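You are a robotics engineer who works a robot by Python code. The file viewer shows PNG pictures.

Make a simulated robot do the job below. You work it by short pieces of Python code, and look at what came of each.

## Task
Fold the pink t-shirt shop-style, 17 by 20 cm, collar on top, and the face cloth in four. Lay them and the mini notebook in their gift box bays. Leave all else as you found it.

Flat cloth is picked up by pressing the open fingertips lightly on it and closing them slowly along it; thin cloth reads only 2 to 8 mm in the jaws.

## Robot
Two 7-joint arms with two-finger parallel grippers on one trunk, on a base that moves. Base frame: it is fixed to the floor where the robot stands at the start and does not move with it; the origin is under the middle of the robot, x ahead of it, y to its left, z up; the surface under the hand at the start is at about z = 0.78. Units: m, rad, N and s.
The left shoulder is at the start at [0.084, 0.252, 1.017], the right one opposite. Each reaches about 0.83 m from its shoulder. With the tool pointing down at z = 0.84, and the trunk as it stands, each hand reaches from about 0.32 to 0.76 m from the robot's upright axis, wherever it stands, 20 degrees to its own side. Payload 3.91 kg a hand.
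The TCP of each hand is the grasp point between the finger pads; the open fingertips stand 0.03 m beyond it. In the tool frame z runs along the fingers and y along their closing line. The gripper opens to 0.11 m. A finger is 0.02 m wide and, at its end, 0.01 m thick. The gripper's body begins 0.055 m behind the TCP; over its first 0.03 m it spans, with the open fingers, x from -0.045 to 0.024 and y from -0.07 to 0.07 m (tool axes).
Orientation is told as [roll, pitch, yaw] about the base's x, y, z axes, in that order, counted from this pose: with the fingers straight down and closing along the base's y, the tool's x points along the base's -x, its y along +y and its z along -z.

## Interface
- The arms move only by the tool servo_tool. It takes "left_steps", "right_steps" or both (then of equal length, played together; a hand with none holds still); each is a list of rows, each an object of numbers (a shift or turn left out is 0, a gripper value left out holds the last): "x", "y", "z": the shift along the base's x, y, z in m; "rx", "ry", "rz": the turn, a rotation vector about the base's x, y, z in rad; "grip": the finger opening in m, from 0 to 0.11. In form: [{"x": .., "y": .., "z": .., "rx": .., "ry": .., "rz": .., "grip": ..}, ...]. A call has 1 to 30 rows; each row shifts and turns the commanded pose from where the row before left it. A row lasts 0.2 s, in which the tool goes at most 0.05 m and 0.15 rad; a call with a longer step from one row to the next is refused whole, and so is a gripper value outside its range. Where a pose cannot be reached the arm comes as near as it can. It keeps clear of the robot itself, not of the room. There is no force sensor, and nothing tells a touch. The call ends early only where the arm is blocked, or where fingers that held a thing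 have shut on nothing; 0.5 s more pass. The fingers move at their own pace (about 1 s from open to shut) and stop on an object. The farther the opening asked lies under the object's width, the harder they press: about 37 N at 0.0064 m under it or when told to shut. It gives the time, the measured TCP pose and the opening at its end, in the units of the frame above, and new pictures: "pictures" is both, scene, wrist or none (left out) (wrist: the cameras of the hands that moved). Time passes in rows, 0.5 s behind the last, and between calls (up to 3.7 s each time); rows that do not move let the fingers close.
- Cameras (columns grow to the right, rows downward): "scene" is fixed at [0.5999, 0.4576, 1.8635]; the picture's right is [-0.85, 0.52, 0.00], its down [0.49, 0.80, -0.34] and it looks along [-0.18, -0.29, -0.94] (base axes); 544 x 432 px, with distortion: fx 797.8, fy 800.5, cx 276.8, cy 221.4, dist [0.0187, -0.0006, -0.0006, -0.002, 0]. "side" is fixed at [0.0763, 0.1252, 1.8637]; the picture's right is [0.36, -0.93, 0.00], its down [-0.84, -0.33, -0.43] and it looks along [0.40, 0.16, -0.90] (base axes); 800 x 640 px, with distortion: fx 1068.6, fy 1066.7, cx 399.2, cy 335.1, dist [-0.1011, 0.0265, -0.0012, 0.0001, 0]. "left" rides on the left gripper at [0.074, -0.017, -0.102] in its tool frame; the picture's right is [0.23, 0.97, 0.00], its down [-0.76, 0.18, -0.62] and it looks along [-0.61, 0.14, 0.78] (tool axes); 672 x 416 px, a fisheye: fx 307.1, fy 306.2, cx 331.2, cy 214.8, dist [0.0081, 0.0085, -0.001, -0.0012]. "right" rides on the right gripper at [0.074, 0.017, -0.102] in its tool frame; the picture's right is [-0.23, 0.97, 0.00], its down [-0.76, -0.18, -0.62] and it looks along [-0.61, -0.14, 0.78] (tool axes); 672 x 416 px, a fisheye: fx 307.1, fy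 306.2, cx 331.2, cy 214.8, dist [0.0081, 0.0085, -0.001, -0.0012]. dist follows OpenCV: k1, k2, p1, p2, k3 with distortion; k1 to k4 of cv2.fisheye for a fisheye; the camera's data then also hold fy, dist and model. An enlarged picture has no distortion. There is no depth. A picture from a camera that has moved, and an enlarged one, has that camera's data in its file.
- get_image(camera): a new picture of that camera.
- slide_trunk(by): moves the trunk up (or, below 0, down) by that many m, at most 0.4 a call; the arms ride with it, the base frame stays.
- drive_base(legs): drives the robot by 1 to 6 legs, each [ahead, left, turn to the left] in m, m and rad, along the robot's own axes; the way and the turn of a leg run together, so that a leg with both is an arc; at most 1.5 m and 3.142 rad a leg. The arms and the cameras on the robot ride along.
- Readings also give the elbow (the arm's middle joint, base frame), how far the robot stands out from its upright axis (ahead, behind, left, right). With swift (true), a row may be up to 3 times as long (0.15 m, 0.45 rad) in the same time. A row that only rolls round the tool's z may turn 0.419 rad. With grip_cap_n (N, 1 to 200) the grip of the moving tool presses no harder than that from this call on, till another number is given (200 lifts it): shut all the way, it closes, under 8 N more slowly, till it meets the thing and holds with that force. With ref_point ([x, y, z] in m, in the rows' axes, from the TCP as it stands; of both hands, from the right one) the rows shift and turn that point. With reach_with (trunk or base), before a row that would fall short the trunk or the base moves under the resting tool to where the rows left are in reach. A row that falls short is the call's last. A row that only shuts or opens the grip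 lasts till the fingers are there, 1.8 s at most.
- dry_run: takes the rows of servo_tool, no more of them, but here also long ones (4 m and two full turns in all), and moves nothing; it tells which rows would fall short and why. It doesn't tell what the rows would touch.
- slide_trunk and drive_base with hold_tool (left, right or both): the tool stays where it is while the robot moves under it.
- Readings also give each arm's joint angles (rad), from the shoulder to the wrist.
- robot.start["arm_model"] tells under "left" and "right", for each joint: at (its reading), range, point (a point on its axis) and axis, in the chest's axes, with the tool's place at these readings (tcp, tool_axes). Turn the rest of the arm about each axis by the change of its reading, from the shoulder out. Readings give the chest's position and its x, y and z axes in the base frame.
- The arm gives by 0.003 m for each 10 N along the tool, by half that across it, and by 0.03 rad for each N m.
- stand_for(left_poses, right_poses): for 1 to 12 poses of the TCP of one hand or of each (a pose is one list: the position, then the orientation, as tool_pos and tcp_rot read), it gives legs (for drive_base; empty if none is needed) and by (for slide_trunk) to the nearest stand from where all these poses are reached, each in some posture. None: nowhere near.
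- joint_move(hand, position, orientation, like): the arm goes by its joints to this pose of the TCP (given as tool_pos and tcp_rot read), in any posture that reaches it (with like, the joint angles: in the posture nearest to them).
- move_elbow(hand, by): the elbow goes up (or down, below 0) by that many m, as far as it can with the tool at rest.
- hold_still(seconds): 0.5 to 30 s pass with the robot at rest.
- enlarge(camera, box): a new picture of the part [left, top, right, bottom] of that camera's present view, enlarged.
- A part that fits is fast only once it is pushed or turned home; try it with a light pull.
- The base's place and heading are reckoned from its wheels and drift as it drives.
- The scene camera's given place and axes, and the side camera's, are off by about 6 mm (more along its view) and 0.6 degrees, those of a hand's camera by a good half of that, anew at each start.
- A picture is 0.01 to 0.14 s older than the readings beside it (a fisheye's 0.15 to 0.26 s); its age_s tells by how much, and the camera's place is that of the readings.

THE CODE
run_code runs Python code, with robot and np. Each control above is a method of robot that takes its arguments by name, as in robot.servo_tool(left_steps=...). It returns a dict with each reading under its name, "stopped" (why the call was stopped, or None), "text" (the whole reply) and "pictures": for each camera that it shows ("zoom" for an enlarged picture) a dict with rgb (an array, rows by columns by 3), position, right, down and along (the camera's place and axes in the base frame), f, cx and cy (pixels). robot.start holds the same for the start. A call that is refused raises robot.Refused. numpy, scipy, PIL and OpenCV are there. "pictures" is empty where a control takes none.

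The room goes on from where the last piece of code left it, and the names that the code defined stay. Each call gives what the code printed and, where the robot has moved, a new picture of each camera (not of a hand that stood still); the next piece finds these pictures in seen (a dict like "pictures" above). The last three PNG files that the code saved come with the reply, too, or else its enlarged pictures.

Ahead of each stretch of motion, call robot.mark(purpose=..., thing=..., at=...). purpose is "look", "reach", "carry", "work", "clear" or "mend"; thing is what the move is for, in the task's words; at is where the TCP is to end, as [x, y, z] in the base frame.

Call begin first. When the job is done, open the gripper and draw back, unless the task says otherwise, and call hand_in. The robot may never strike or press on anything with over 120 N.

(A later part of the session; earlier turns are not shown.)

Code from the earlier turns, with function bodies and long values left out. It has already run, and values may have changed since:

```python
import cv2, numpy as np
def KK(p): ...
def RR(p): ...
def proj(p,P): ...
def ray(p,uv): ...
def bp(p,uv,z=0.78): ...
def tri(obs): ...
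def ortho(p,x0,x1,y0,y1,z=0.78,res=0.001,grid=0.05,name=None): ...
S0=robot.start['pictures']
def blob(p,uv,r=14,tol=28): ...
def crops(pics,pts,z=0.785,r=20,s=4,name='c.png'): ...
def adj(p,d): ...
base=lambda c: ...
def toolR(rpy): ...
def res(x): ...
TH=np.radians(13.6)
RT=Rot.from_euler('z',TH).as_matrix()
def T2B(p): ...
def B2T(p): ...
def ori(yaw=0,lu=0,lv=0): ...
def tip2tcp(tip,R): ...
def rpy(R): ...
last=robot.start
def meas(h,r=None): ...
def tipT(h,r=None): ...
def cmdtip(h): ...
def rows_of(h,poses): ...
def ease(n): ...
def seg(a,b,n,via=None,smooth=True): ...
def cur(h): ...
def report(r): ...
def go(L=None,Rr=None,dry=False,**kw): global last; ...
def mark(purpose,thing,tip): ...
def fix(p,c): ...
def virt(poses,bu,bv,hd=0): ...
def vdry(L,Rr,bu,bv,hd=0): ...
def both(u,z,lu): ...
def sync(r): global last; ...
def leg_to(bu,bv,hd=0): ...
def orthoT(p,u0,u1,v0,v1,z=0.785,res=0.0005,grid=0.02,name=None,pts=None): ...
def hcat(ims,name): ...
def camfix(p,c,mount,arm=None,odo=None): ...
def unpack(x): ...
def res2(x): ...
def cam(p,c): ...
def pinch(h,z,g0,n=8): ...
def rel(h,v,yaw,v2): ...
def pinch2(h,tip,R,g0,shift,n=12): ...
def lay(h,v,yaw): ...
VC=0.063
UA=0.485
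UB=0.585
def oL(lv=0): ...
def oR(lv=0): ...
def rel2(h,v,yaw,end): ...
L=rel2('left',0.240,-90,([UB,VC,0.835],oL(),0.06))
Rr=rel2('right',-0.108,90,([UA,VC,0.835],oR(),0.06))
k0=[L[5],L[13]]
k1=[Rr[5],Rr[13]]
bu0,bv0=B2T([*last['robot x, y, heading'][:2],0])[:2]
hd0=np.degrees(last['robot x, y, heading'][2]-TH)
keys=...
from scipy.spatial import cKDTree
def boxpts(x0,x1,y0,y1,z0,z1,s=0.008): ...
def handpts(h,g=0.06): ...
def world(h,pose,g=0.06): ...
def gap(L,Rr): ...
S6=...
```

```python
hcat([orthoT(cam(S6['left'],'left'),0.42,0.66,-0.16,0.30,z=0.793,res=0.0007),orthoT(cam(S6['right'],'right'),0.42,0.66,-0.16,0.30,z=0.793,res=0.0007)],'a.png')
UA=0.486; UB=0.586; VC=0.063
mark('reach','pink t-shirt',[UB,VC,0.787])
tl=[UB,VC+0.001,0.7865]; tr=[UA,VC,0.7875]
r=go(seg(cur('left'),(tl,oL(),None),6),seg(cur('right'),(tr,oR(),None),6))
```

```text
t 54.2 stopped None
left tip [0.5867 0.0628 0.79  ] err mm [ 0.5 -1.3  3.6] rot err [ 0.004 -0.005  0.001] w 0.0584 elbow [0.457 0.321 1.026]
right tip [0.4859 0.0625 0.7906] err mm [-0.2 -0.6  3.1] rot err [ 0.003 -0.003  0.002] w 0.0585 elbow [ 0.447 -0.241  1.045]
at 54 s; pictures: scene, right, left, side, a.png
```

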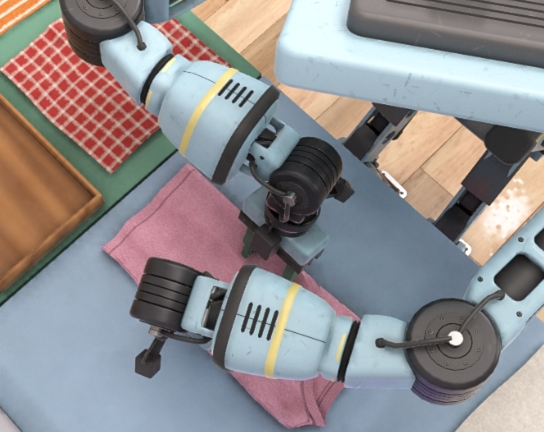

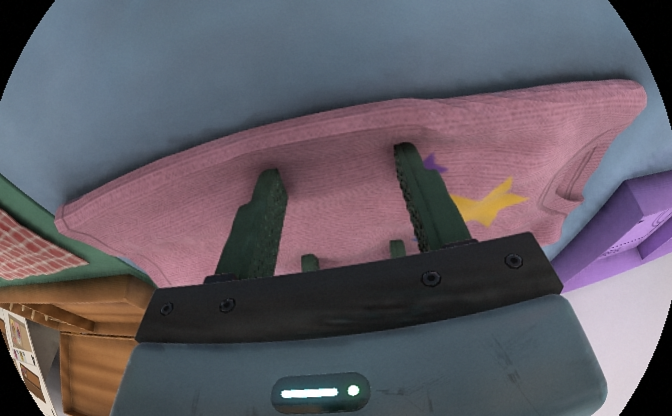

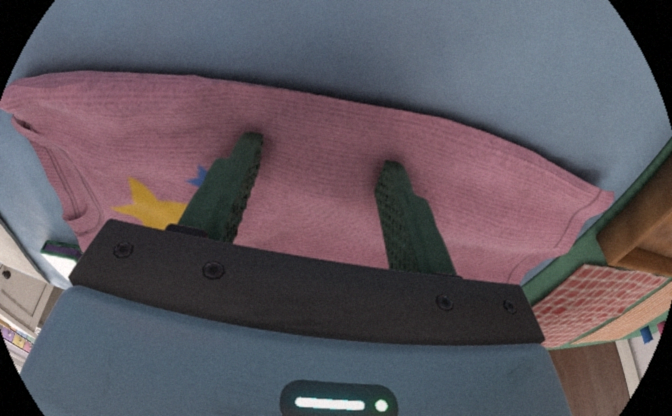

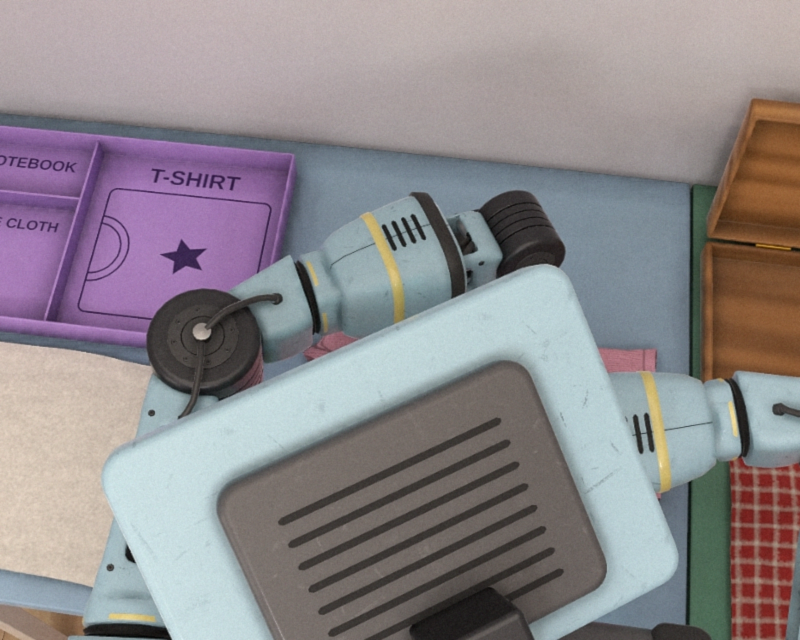

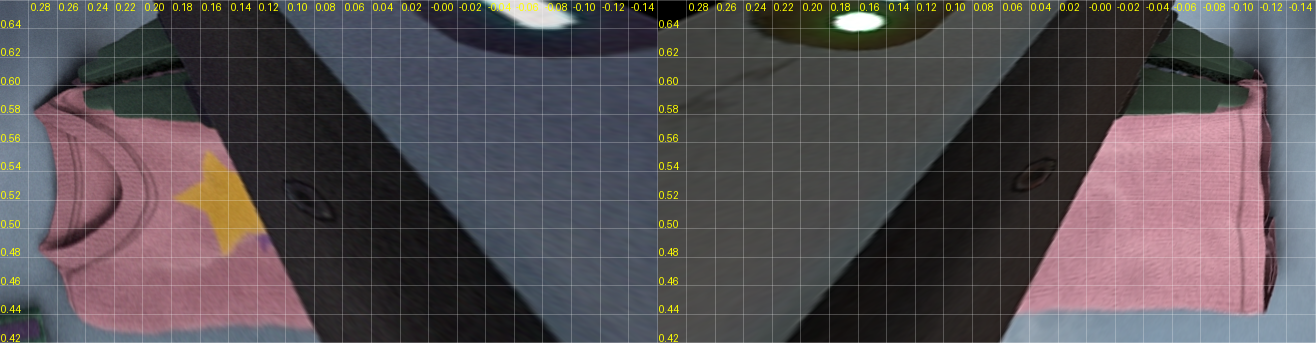

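```python
mark('work','pink t-shirt',[UB,VC+0.026,0.787])
tl=[UB,VC+0.001,0.787]; tr=[UA,VC,0.7878]
r=go(pinch2('left',tl,oL(),0.06,[0,0.026,0],15),pinch2('right',tr,oR(),0.06,[0,0.026,0],15))
za=robot.enlarge(camera='right',box=[230,40,450,260])
zb=robot.enlarge(camera='left',box=[220,30,440,250])
```

```text
t 57.5 stopped None
left tip [0.5864 0.0864 0.7902] err mm [ 0.3 -3.4  3.3] rot err [-0.007 -0.003  0.002] w 0.0072 elbow [0.456 0.345 1.024]
right tip [0.4859 0.0872 0.7906] err mm [-0.4 -1.7  2.7] rot err [ 0.002 -0.009 -0.002] w 0.0073 elbow [ 0.45  -0.214  1.046]
at 58 s; pictures: scene, right, left, side, 080_zoom.png, 081_zoom.png
```

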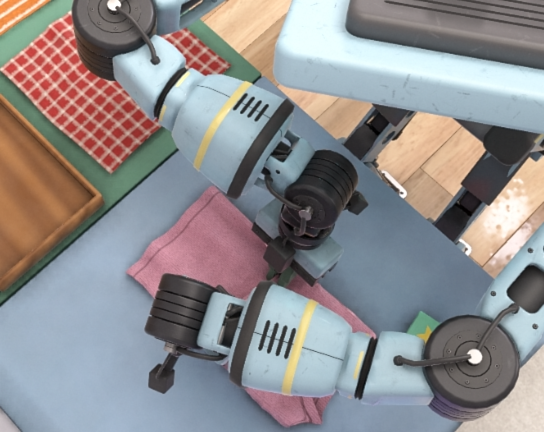

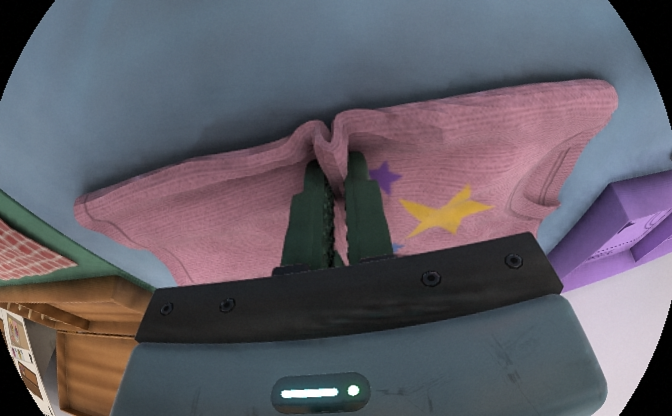

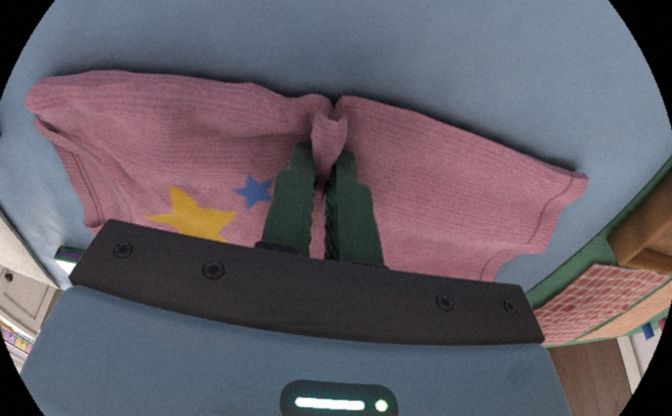

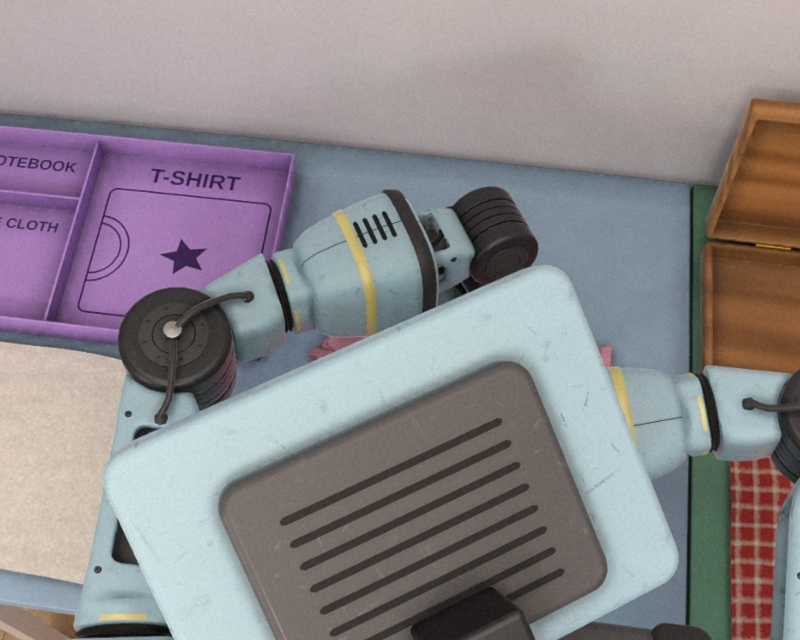

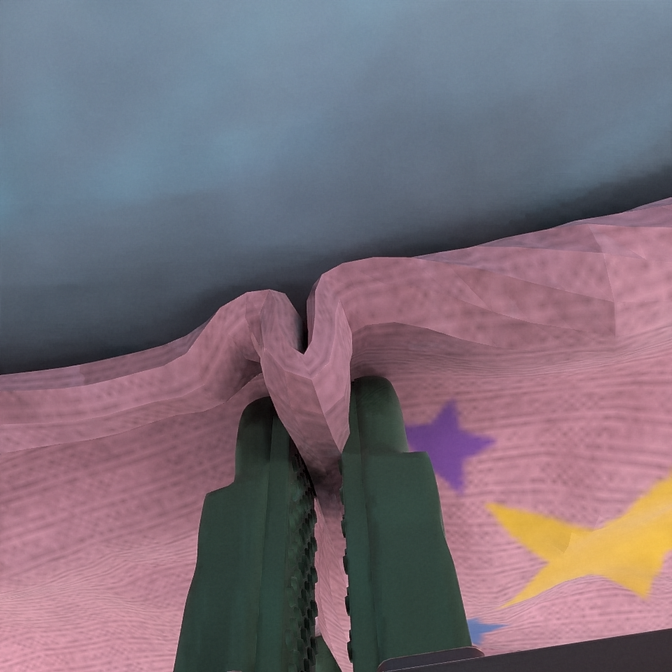

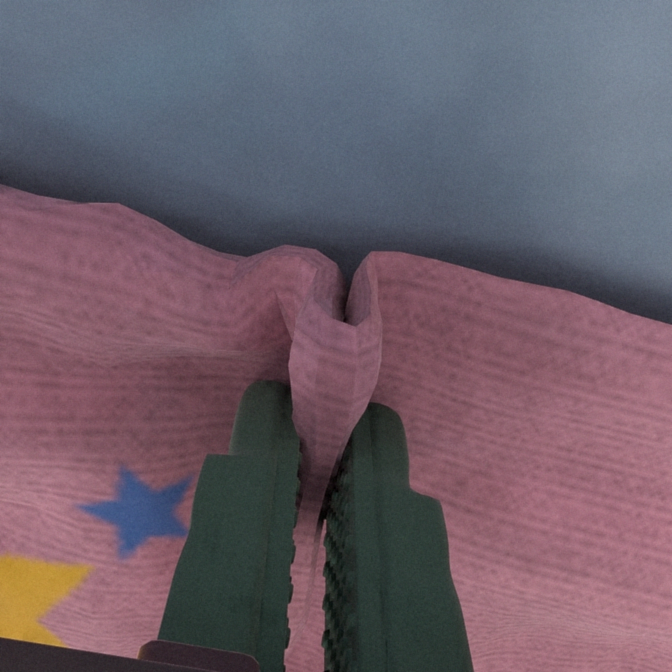

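```python
L=seg(cur('left'),([UB,0.250,0.964],oL(-25),None),16,via=[[UB,0.15,0.875]])
Rr=seg(cur('right'),([UA,0.250,0.964],oR(-25),None),16,via=[[UA,0.15,0.875]])
print(gap(L,Rr).min())
d=go(L,Rr,dry=True)
if 'every row' in d['text']:
    mark('work','pink t-shirt',[UB,0.25,0.964]); r=go(L,Rr)
    za=robot.enlarge(camera='right',box=[170,0,450,260])
    zb=robot.enlarge(camera='left',box=[220,0,500,260])
```

```text
0.025
[(np.float64(0.018), np.float64(0.034)), (np.float64(0.018), np.float64(0.034))] every row is in reach
t 61.2 stopped None
left tip [0.5866 0.2491 0.964 ] err mm [ 0.6 -1.  -0. ] rot err [ 0.004 -0.001  0.005] w 0.0069 elbow [0.416 0.384 1.163]
right tip [0.486  0.2494 0.9633] err mm [ 0.1 -0.8 -0.7] rot err [0.004 0.001 0.007] w 0.007 elbow [ 0.441 -0.146  1.095]
at 61 s; pictures: scene, right, left, side, 085_zoom.png, 086_zoom.png
```

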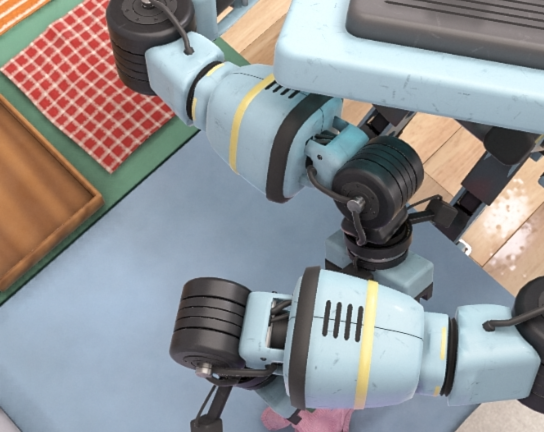

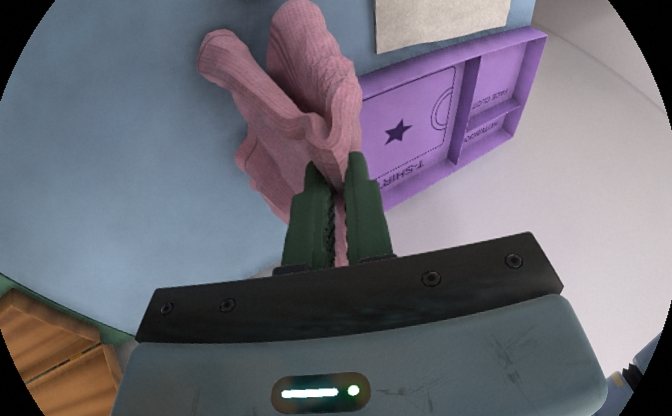

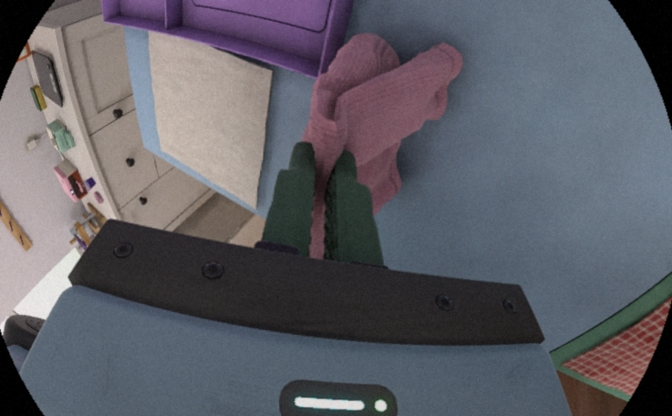

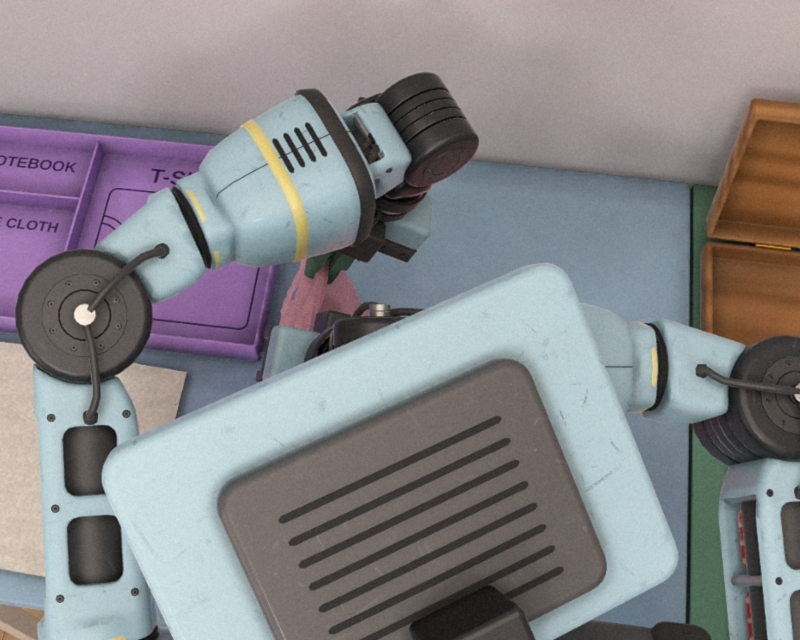

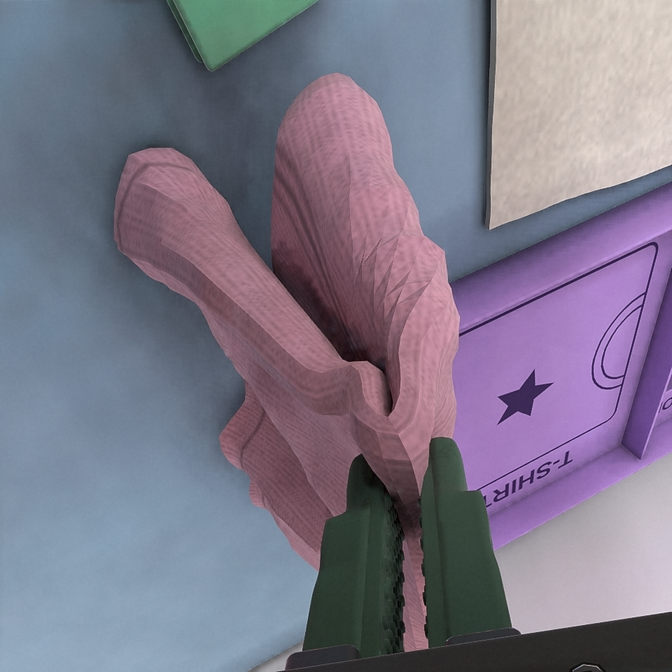

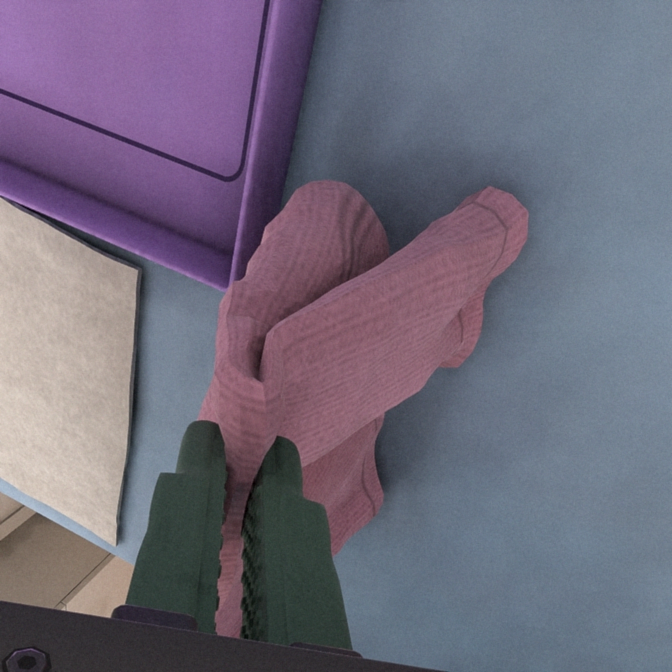

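```python
ZR=cam(za['pictures']['zoom'],'right'); ZL=cam(zb['pictures']['zoom'],'left')
def hit_u(p,uv,u):
    d=ray(p,uv)[0]@RT; c=B2T(p['position']); return np.round(c+d*(u-c[0])/d[0],3)
for nm,a,b in [('near hem',(130,160),(380,500)),('far hem',(222,440),(522,215))]:
    X,e=tri([(ZR,a),(ZL,b)]); print(nm,np.round(B2T(X),3),e)
for u in (0.44,0.45,0.46): print('near hem',hit_u(ZR,(150,152),u),'near shoulder',hit_u(ZR,(330,75),u))
for u in (0.61,0.62,0.63): print('far hem',hit_u(ZL,(500,190),u),'far shoulder',hit_u(ZL,(330,182),u))
zc_=robot.enlarge(camera='scene',box=[230,340,390,432]); zd=robot.enlarge(camera='side',box=[240,230,400,358])
ze=robot.enlarge(camera='left',box=[100,0,320,240])
```

```text
near hem [0.456 0.223 0.787] [0.0059, 0.0059]
far hem [0.616 0.212 0.765] [0.0056, 0.0056]
near hem [0.44  0.232 0.837] near shoulder [0.44 0.3  0.83]
near hem [0.45  0.235 0.806] near shoulder [0.45  0.312 0.798]
near hem [0.46  0.238 0.775] near shoulder [0.46  0.325 0.766]
far hem [0.61  0.236 0.695] far shoulder [0.61  0.298 0.798]
far hem [0.62  0.232 0.752] far shoulder [0.62  0.285 0.839]
far hem [0.63  0.228 0.808] far shoulder [0.63  0.272 0.881]
at 63 s; pictures: 088_zoom.png, 089_zoom.png, 090_zoom.png
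```

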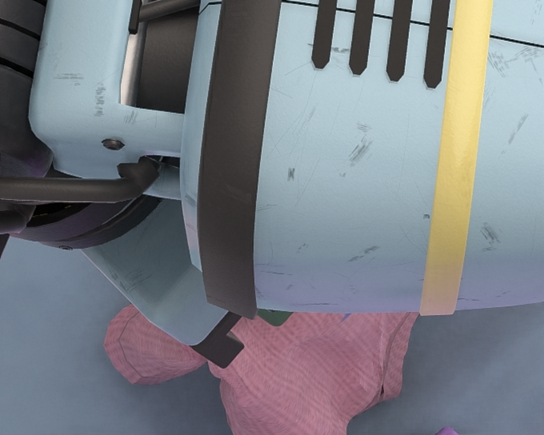

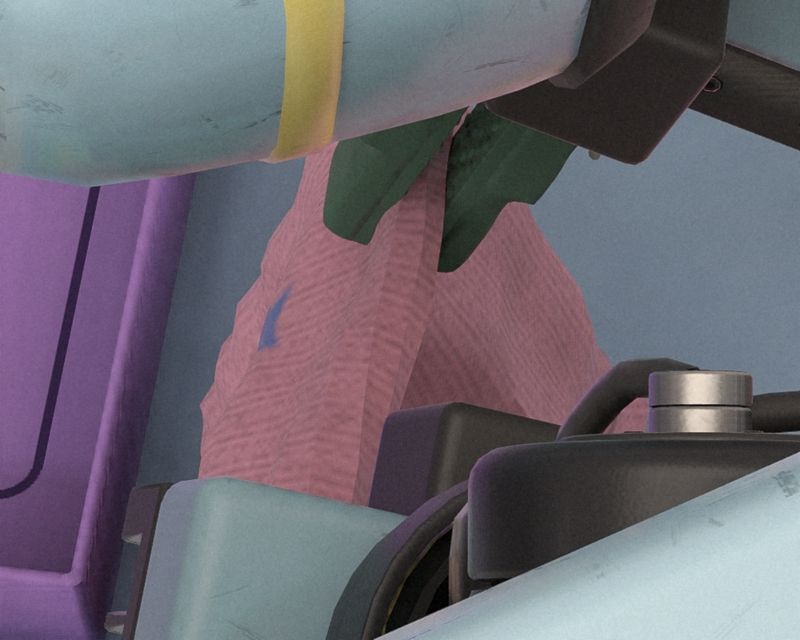

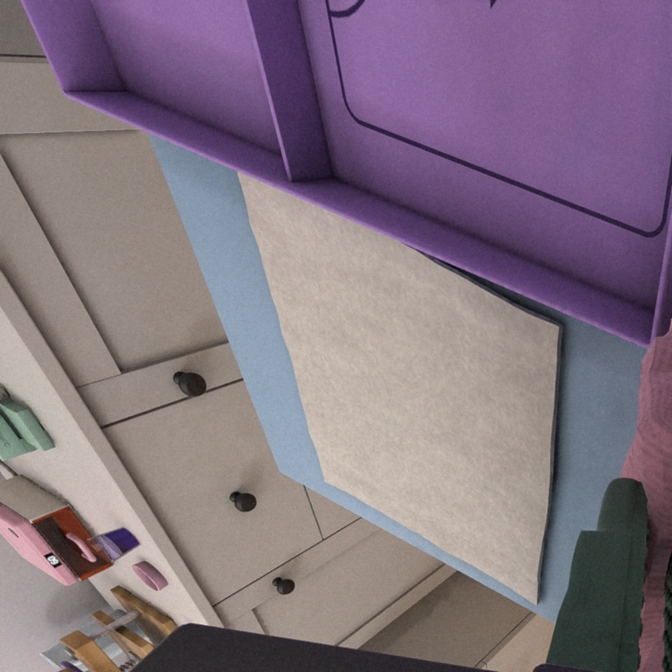

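```python
for lv in (-18,-14,-10):
    def lay(h,u,o):
        return seg(cur(h),([u,0.042,0.808],o(lv),None),22,via=[[u,0.245,0.925],[u,0.20,0.925],[u,0.10,0.84]])
    L=lay('left',UB,oL); Rr=lay('right',UA,oR)
    d=go(L,Rr,dry=True)
    if 'every row' in d['text']: break
print(lv,[np.round(p[0][1:],3).tolist() for p in L])
if 'every row' in d['text']:
    mark('work','pink t-shirt',[UB,0.042,0.808]); r=go(L,Rr)
    za=robot.enlarge(camera='right',box=[280,0,672,260])
    zb=robot.enlarge(camera='left',box=[0,0,390,260])
```

```text
[(np.float64(0.019), np.float64(0.007)), (np.float64(0.019), np.float64(0.007))] left hand would fall short: row 22 (row 22: the arm would meet the robot's body; short by 0.006 m and 0.0 rad; no clear posture reaches the last pose from here; it does with the base 0.0 m ahead and -0.1 to the left and the trunk moved by -0.15; with reach_with the robot looks for a place from which the rows are in reach)
[(np.float64(0.019), np.float64(0.011)), (np.float64(0.019), np.float64(0.011))] every row is in reach
-14 [[0.249, 0.96], [0.248, 0.956], [0.246, 0.951], [0.243, 0.946], [0.238, 0.941], [0.233, 0.935], [0.225, 0.93], [0.216, 0.923], [0.205, 0.916], [0.193, 0.908], [0.18, 0.899], [0.165, 0.889], [0.15, 0.879], [0.134, 0.869], [0.119, 0.858], [0.104, 0.848], [0.09, 0.838], [0.077, 0.83], [0.066, 0.822], [0.056, 0.816], [0.048, 0.811], [0.042, 0.808]]
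t 67.8 stopped None
left tip [0.5867 0.0408 0.8077] err mm [ 0.7 -1.2 -0.3] rot err [-0.001  0.    -0.002] w 0.0069 elbow [0.444 0.234 1.061]
right tip [0.4864 0.0414 0.8072] err mm [ 0.4 -0.7 -0.8] rot err [0.002 0.003 0.003] w 0.0072 elbow [ 0.426 -0.319  1.027]
at 68 s; pictures: scene, right, left, side, 094_zoom.png, 095_zoom.png
```

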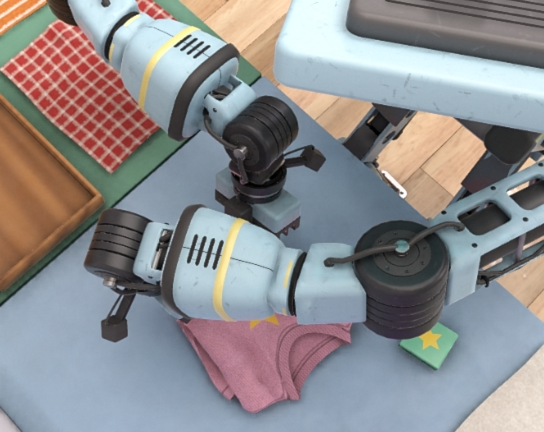

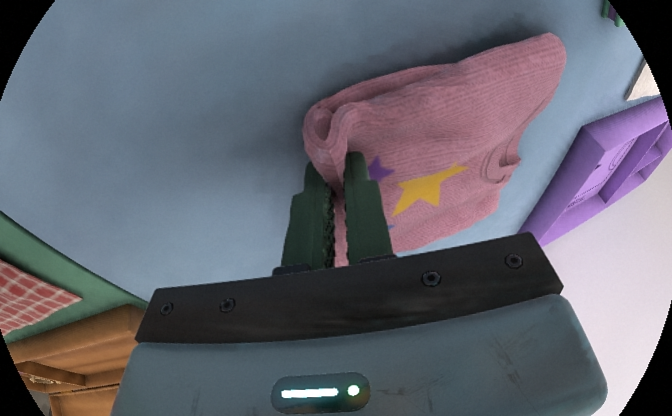

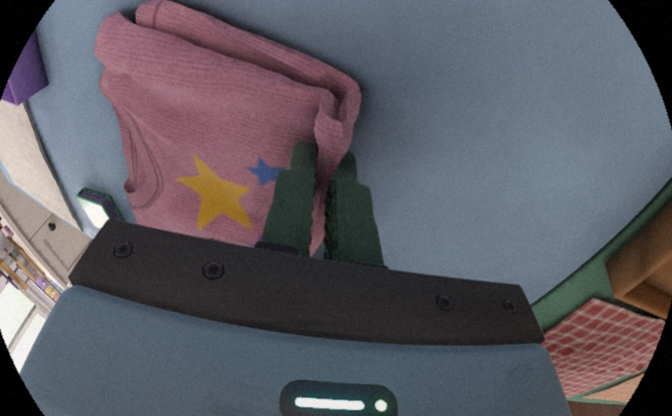

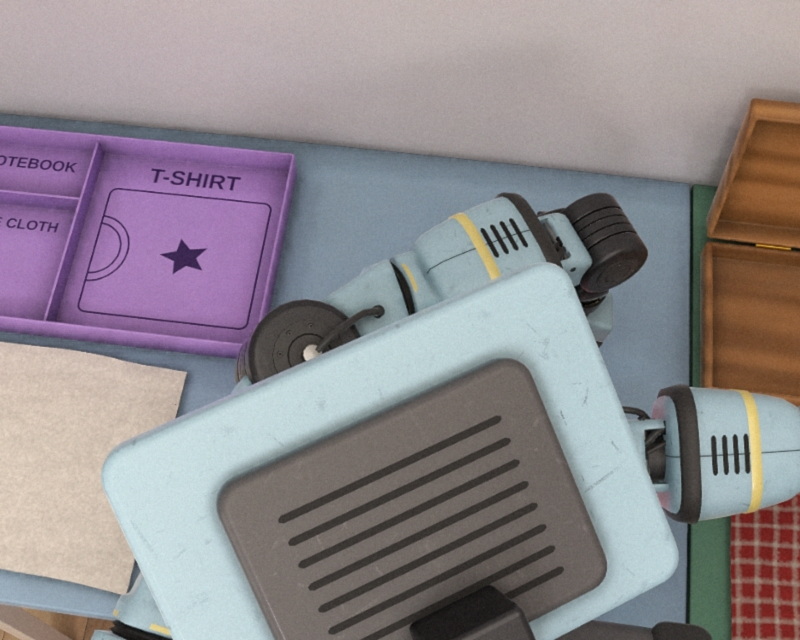

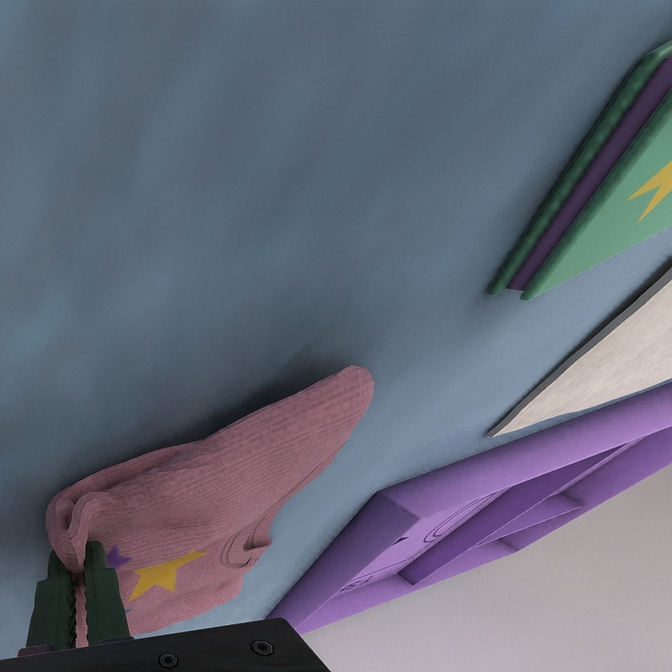

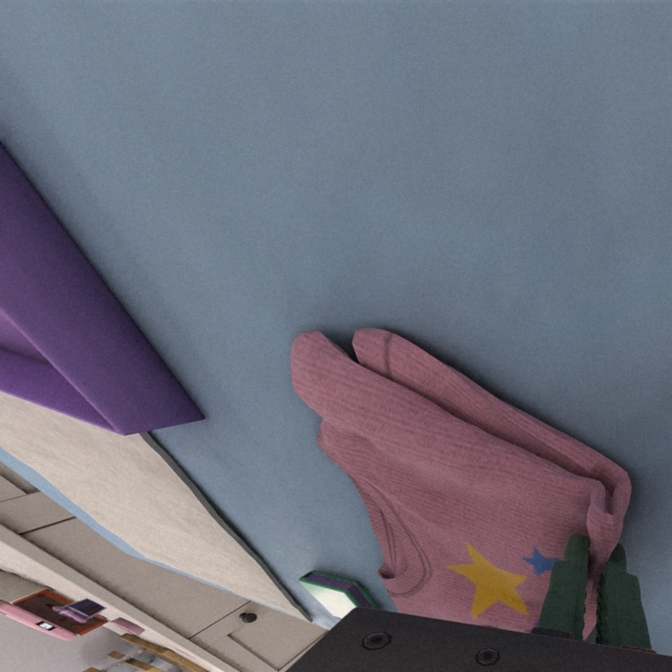

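```python
zfc=robot.enlarge(camera='side',box=[0,325,400,640])['pictures']['zoom']
def rel3(h,u,o,end,via):
    a=cur(h); P=[(a[0],a[1],0.03)]
    b=([u,0.002,0.842],o(0),0.036)
    P+=seg((a[0],a[1],0.03),b,5,via=[[u,0.016,0.811]],smooth=False)
    P+=seg(b,end,15,via=via)
    return P
L=rel3('left',UB,oL,([0.455,0.172,0.87],ori(-90),0.045),[[UB,0.0,0.88],[0.57,0.172,0.88]])
Rr=rel3('right',UA,oR,([0.455,-0.042,0.87],ori(90),0.045),[[UA-0.01,-0.01,0.88],[0.455,-0.05,0.88]])
print(gap(L,Rr)); d=go(L,Rr,dry=True)
if 'every row' in d['text'] and gap(L,Rr).min()>0.012:
    mark('clear','pink t-shirt',[0.455,0.172,0.87]); r=go(L,Rr)
    zs=robot.enlarge(camera='scene',box=[130,200,400,432])['pictures']['zoom']
    orthoT(cam(zs,'scene'),0.40,0.68,-0.04,0.30,z=0.80,res=0.0004,name='a.png')
orthoT(cam(zfc,'side'),0.24,0.60,0.24,0.72,z=0.785,name='b.png')
```

```text
[0.03  0.031 0.032 0.033 0.034 0.035 0.033 0.032 0.03  0.03  0.032 0.037
 0.045 0.055 0.066 0.076 0.083 0.087 0.088 0.086 0.084]
[(np.float64(0.024), np.float64(0.131)), (np.float64(0.012), np.float64(0.133))] every row is in reach
t 72.9 stopped None
left tip [0.4566 0.1718 0.8704] err mm [ 1.6 -0.1  0.4] rot err [-0.005 -0.001  0.003] w 0.0449 elbow [0.39  0.469 1.146]
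right tip [ 0.4549 -0.0421  0.8691] err mm [ 0.1  0.  -0.9] rot err [-0.005  0.006  0.005] w 0.0451 elbow [ 0.408 -0.346  1.069]
at 73 s; pictures: scene, right, left, side, a.png, b.png
```

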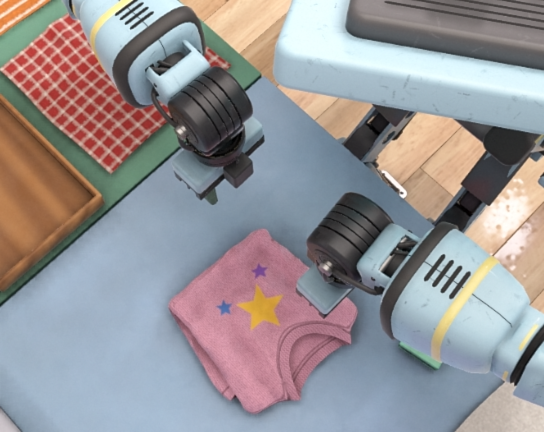

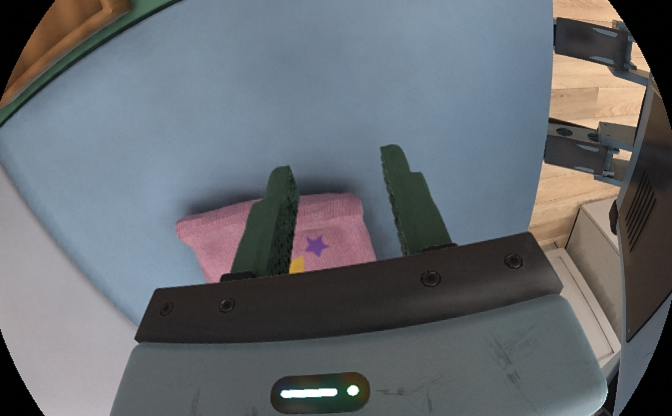

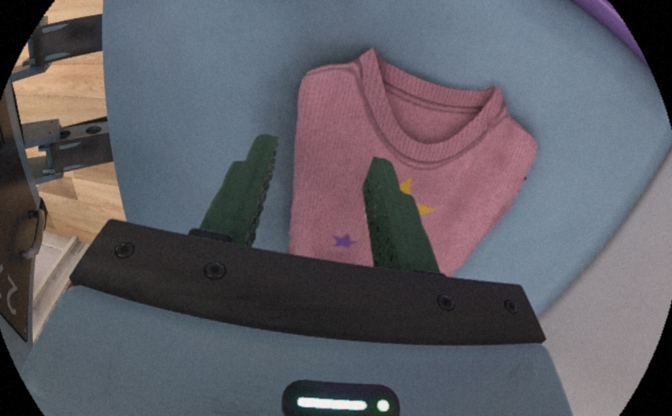

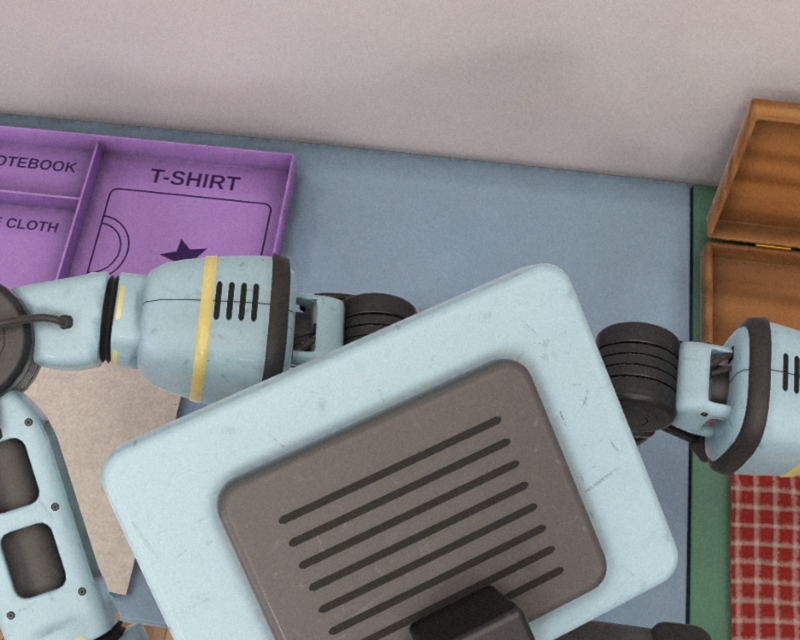

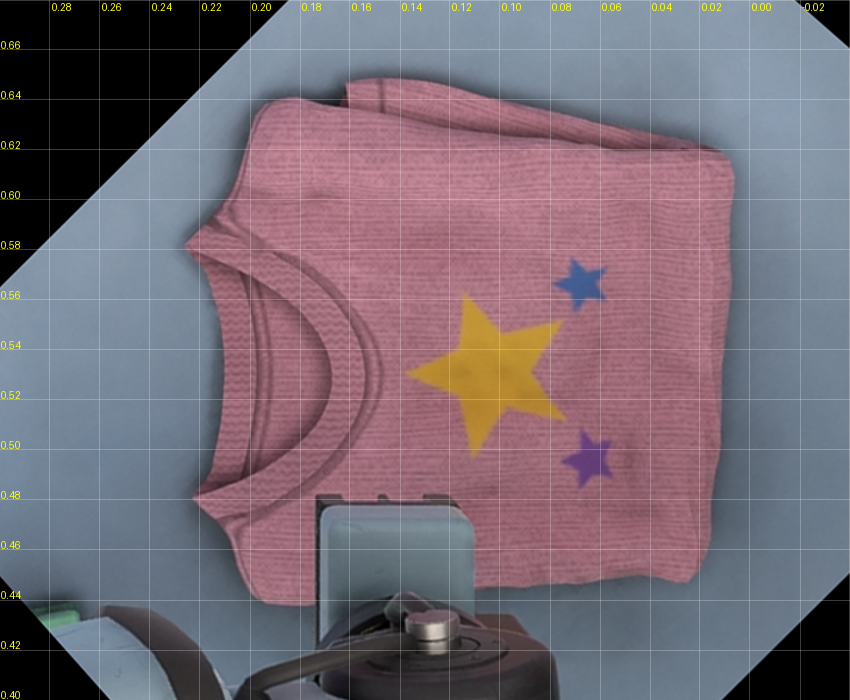

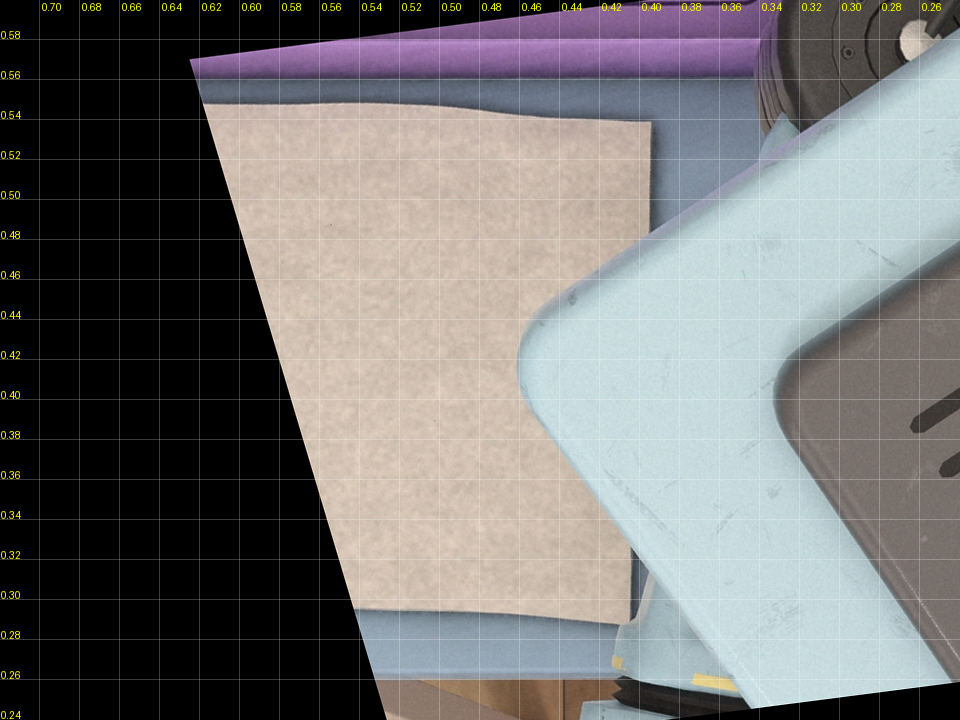

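```python
S7=dict(seen)
zl=robot.enlarge(camera='left',box=[280,30,560,290])['pictures']['zoom']
zs=robot.enlarge(camera='scene',box=[160,220,380,420])['pictures']['zoom']
zr=robot.enlarge(camera='right',box=[160,160,400,290])['pictures']['zoom']
```

```text
at 73 s; pictures: 102_zoom.png, 103_zoom.png, 104_zoom.png
```

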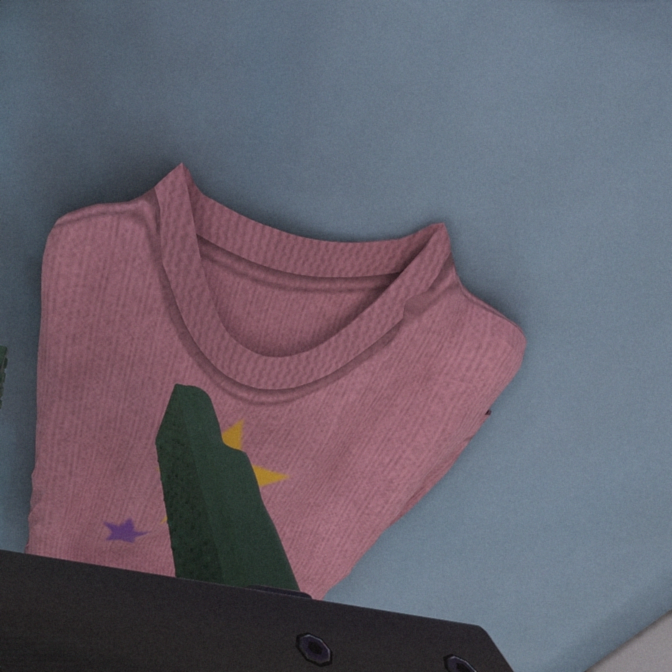

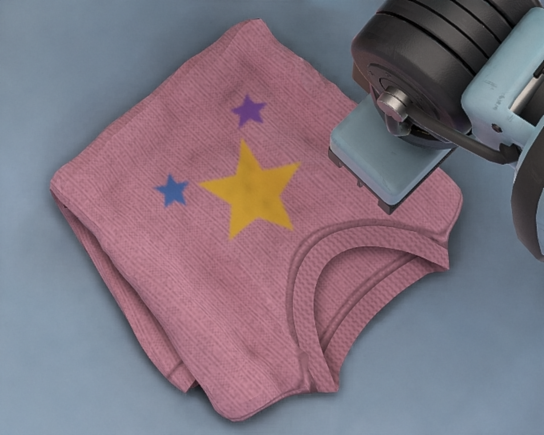

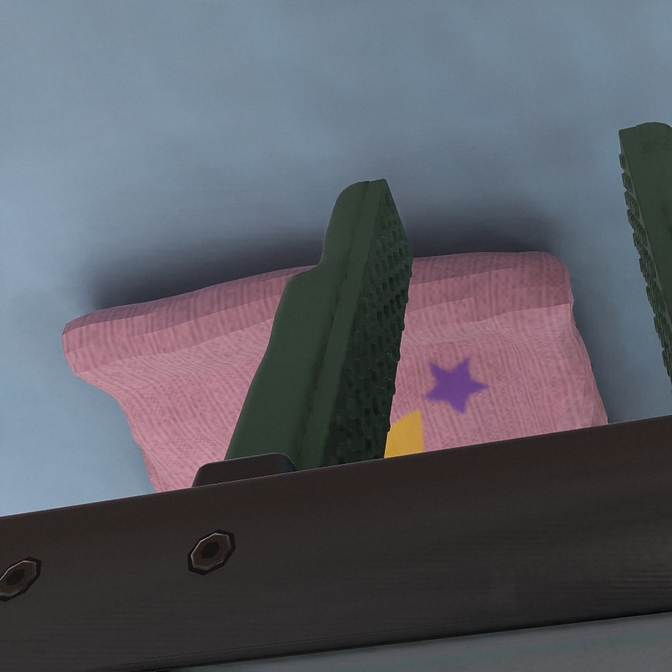

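```python
ZL=cam(zl,'left'); ZS=cam(zs,'scene'); ZR=cam(zr,'right')
for nm,obs_ in {'colN':[(ZL,(182,162)),(ZS,(450,269))],'colF':[(ZL,(444,222)),(ZS,(340,392))],'P':[(ZL,(124,531)),(ZS,(248,110)),(ZR,(457,385))],'P hands':[(ZL,(124,531)),(ZR,(457,385))],
  'shF':[(ZL,(518,327)),(ZS,(238,421))],'shN':[(ZL,(57,220)),(ZS,(463,197))],'seamF':[(ZL,(455,278)),(ZS,(305,388))],'neckfront':[(ZL,(280,357)),(ZS,(335,256))],'foldF':[(ZR,(63,335)),(ZS,(51,186))],'foldN':[(ZR,(567,265)),(ZS,(255,19))]}.items():
    X,e=tri(obs_); print(nm,np.round(B2T(X),4),e)
r=robot.get_image(camera='scene'); print(r['text'][:300])
```

```text
colN [0.4771 0.2221 0.7848] [0.0008, 0.0008]
colF [0.5795 0.2264 0.785 ] [0.0006, 0.0006]
P [0.4966 0.0644 0.807 ] [0.0012, 0.0012, 0.0015]
P hands [0.4961 0.0637 0.8075] [0.0012, 0.0012]
shF [0.6355 0.1963 0.7855] [0.001, 0.001]
shN [0.4388 0.1964 0.7936] [0.0022, 0.0022]
seamF [0.5932 0.21   0.79  ] [0.0006, 0.0006]
neckfront [0.5276 0.1718 0.8178] [0.0014, 0.0014]
foldF [0.6181 0.0131 0.806 ] [0.0001, 0.0001]
foldN [0.4499 0.0243 0.8027] [0.0007, 0.0007]
taken
at 73 s; pictures: none, as the robot has not moved
```

```python
ZE=cam(ze['pictures']['zoom'],'left')
print('sideboard foot line',np.round(B2T(bp(ZE,[(372,607),(445,565)],0.0)),3))
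for z in (0.75,0.85): print('sideboard top edge',z,np.round(B2T(bp(ZE,[(5,275),(100,428),(215,620)],z)),3))
print('table corner',np.round(B2T(bp(ZE,[(279,473),(152,135)],0.783)),3))
print('cloth corners',np.round(B2T(bp(ZE,[(558,325),(538,603),(324,482)],0.786)),3))
print('leg foot',np.round(B2T(bp(cam(zfc,'side'),proj(cam(zfc,'side'),bp(cam(S0['side'],'side'),[(66,640)],0.0)),0.0)),3))
print('far-left corner',np.round(B2T(bp(cam(S0['left'],'left'),[(613,118)],0.786)),3))
FC=[0.414,0.417,0.422,0.630]
def fb(z,lu=0,du=0): return ([FC[2]+du,FC[3],z],ori(-90,lu),None),([FC[0]+du,FC[1],z],ori(90,lu),None)
def fL(lv=0): return ori(-179.9,10,lv)
def fR(lv=0): return ori(0,-22,lv)
for bu in (0.0,0.03):
    seq=[fb(0.85),fb(0.783),fb(0.905,0,-0.03),fb(0.797,22,0.085),fb(0.84,10,0.11)]
    Ls=[s[0] for s in seq]+[([0.50,0.56,0.85],fL(),None),([0.50,0.523,0.785],fL(),None),([0.50,0.59,0.905],fL(-15),None),([0.50,0.48,0.80],fL(-15),None)]
    Rs=[s[1] for s in seq]+[([0.415,0.48,0.85],fR(),None),([0.415,0.523,0.785],fR(),None),([0.415,0.59,0.905],fR(-15),None),([0.415,0.48,0.80],fR(-15),None)]
    print(bu,vdry(Ls,Rs,bu,0.50))
```

```text
sideboard foot line [[-1.439  1.859  0.   ]
 [-0.871  1.373  0.   ]]
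sideboard top edge 0.75 [[ 0.293  1.201  0.75 ]
 [ 0.089  1.202  0.75 ]
 [-0.358  1.221  0.75 ]]
sideboard top edge 0.85 [[ 0.411  0.897  0.85 ]
 [ 0.27   0.897  0.85 ]
 [-0.041  0.911  0.85 ]]
table corner [[0.256 0.745 0.783]
 [0.536 0.741 0.783]]
cloth corners [[0.531 0.405 0.786]
 [0.279 0.414 0.786]
 [0.284 0.67  0.786]]
leg foot [[0.33  0.711 0.   ]]
far-left corner [[0.548 0.651 0.786]]
0.0 every row is in reach
0.03 every row is in reach
at 73 s; pictures: scene, side
```

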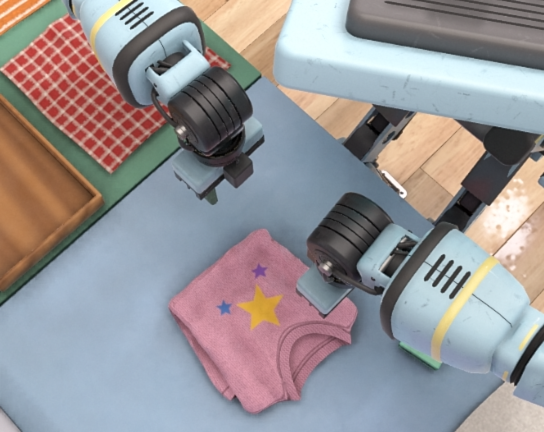

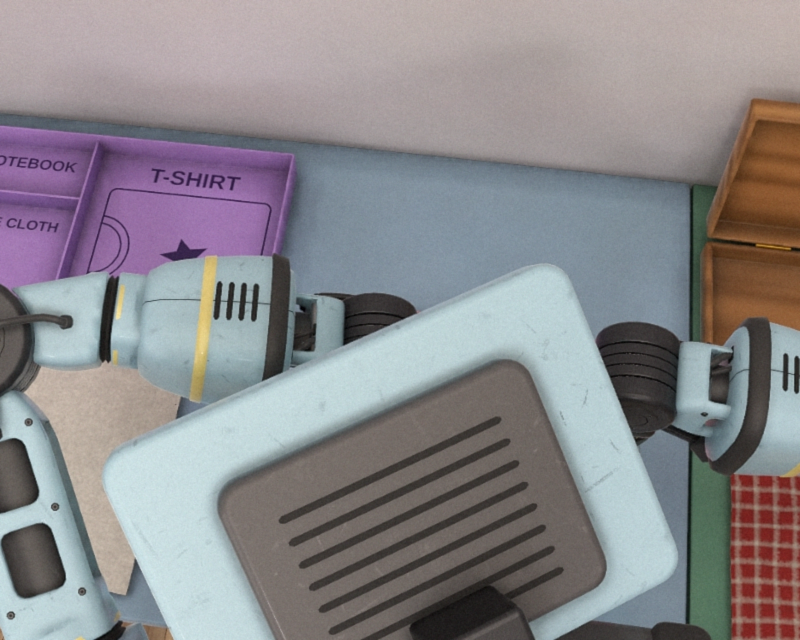

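```python
ZB=cam(zb['pictures']['zoom'],'left')
for k in [(190,383),(242,501),(283,586)]:
    X,e=tri([(ZE,k),(ZB,(248,617))]); print(k,np.round(B2T(X),3),e)
print(last['stands out'],last['robot x, y, heading'])
```

```text
(190, 383) [0.538 0.306 0.936] [0.1026, 0.1026]
(242, 501) [0.067 0.849 0.744] [0.0747, 0.0747]
(283, 586) [-0.259  1.111  0.654] [0.0044, 0.0044]
[0.48, 0.32, 0.47, 0.47] [0.0227, 0.0723, 0.226]
at 73 s; pictures: none, as the robot has not moved
```

```python
mark('reach','face cloth',[0.425,0.63,0.87])
lg=leg_to(0.01,0.515); print(lg)
r=robot.drive_base(legs=[lg]); sync(r); print(r['stopped'],r['robot x, y, heading'],B2T([*r['robot x, y, heading'][:2],0])); report(r)
S8={c:robot.get_image(camera=c)['pictures'][c] for c in('left','right')}
hcat([orthoT(cam(S8['left'],'left'),0.24,0.70,0.48,0.76,z=0.786),orthoT(cam(S8['right'],'right'),0.24,0.70,0.28,0.54,z=0.786)],'a.png')
```

```text
[-0.03162142082288039, 0.44989494688137244, 0.01136477827122881]
None [-0.1153, 0.4947, 0.238] [0.0042577  0.50794099 0.        ]
t 77.4 stopped None
left tip [0.4235 0.6149 0.8699] err mm [0. 0. 0.] rot err [0. 0. 0.] w 0.0449 elbow [0.355 0.912 1.146]
right tip [0.4249 0.4011 0.8695] err mm [0. 0. 0.] rot err [0. 0. 0.] w 0.0451 elbow [0.381 0.097 1.069]
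at 77 s; pictures: scene, right, left, side, a.png
```

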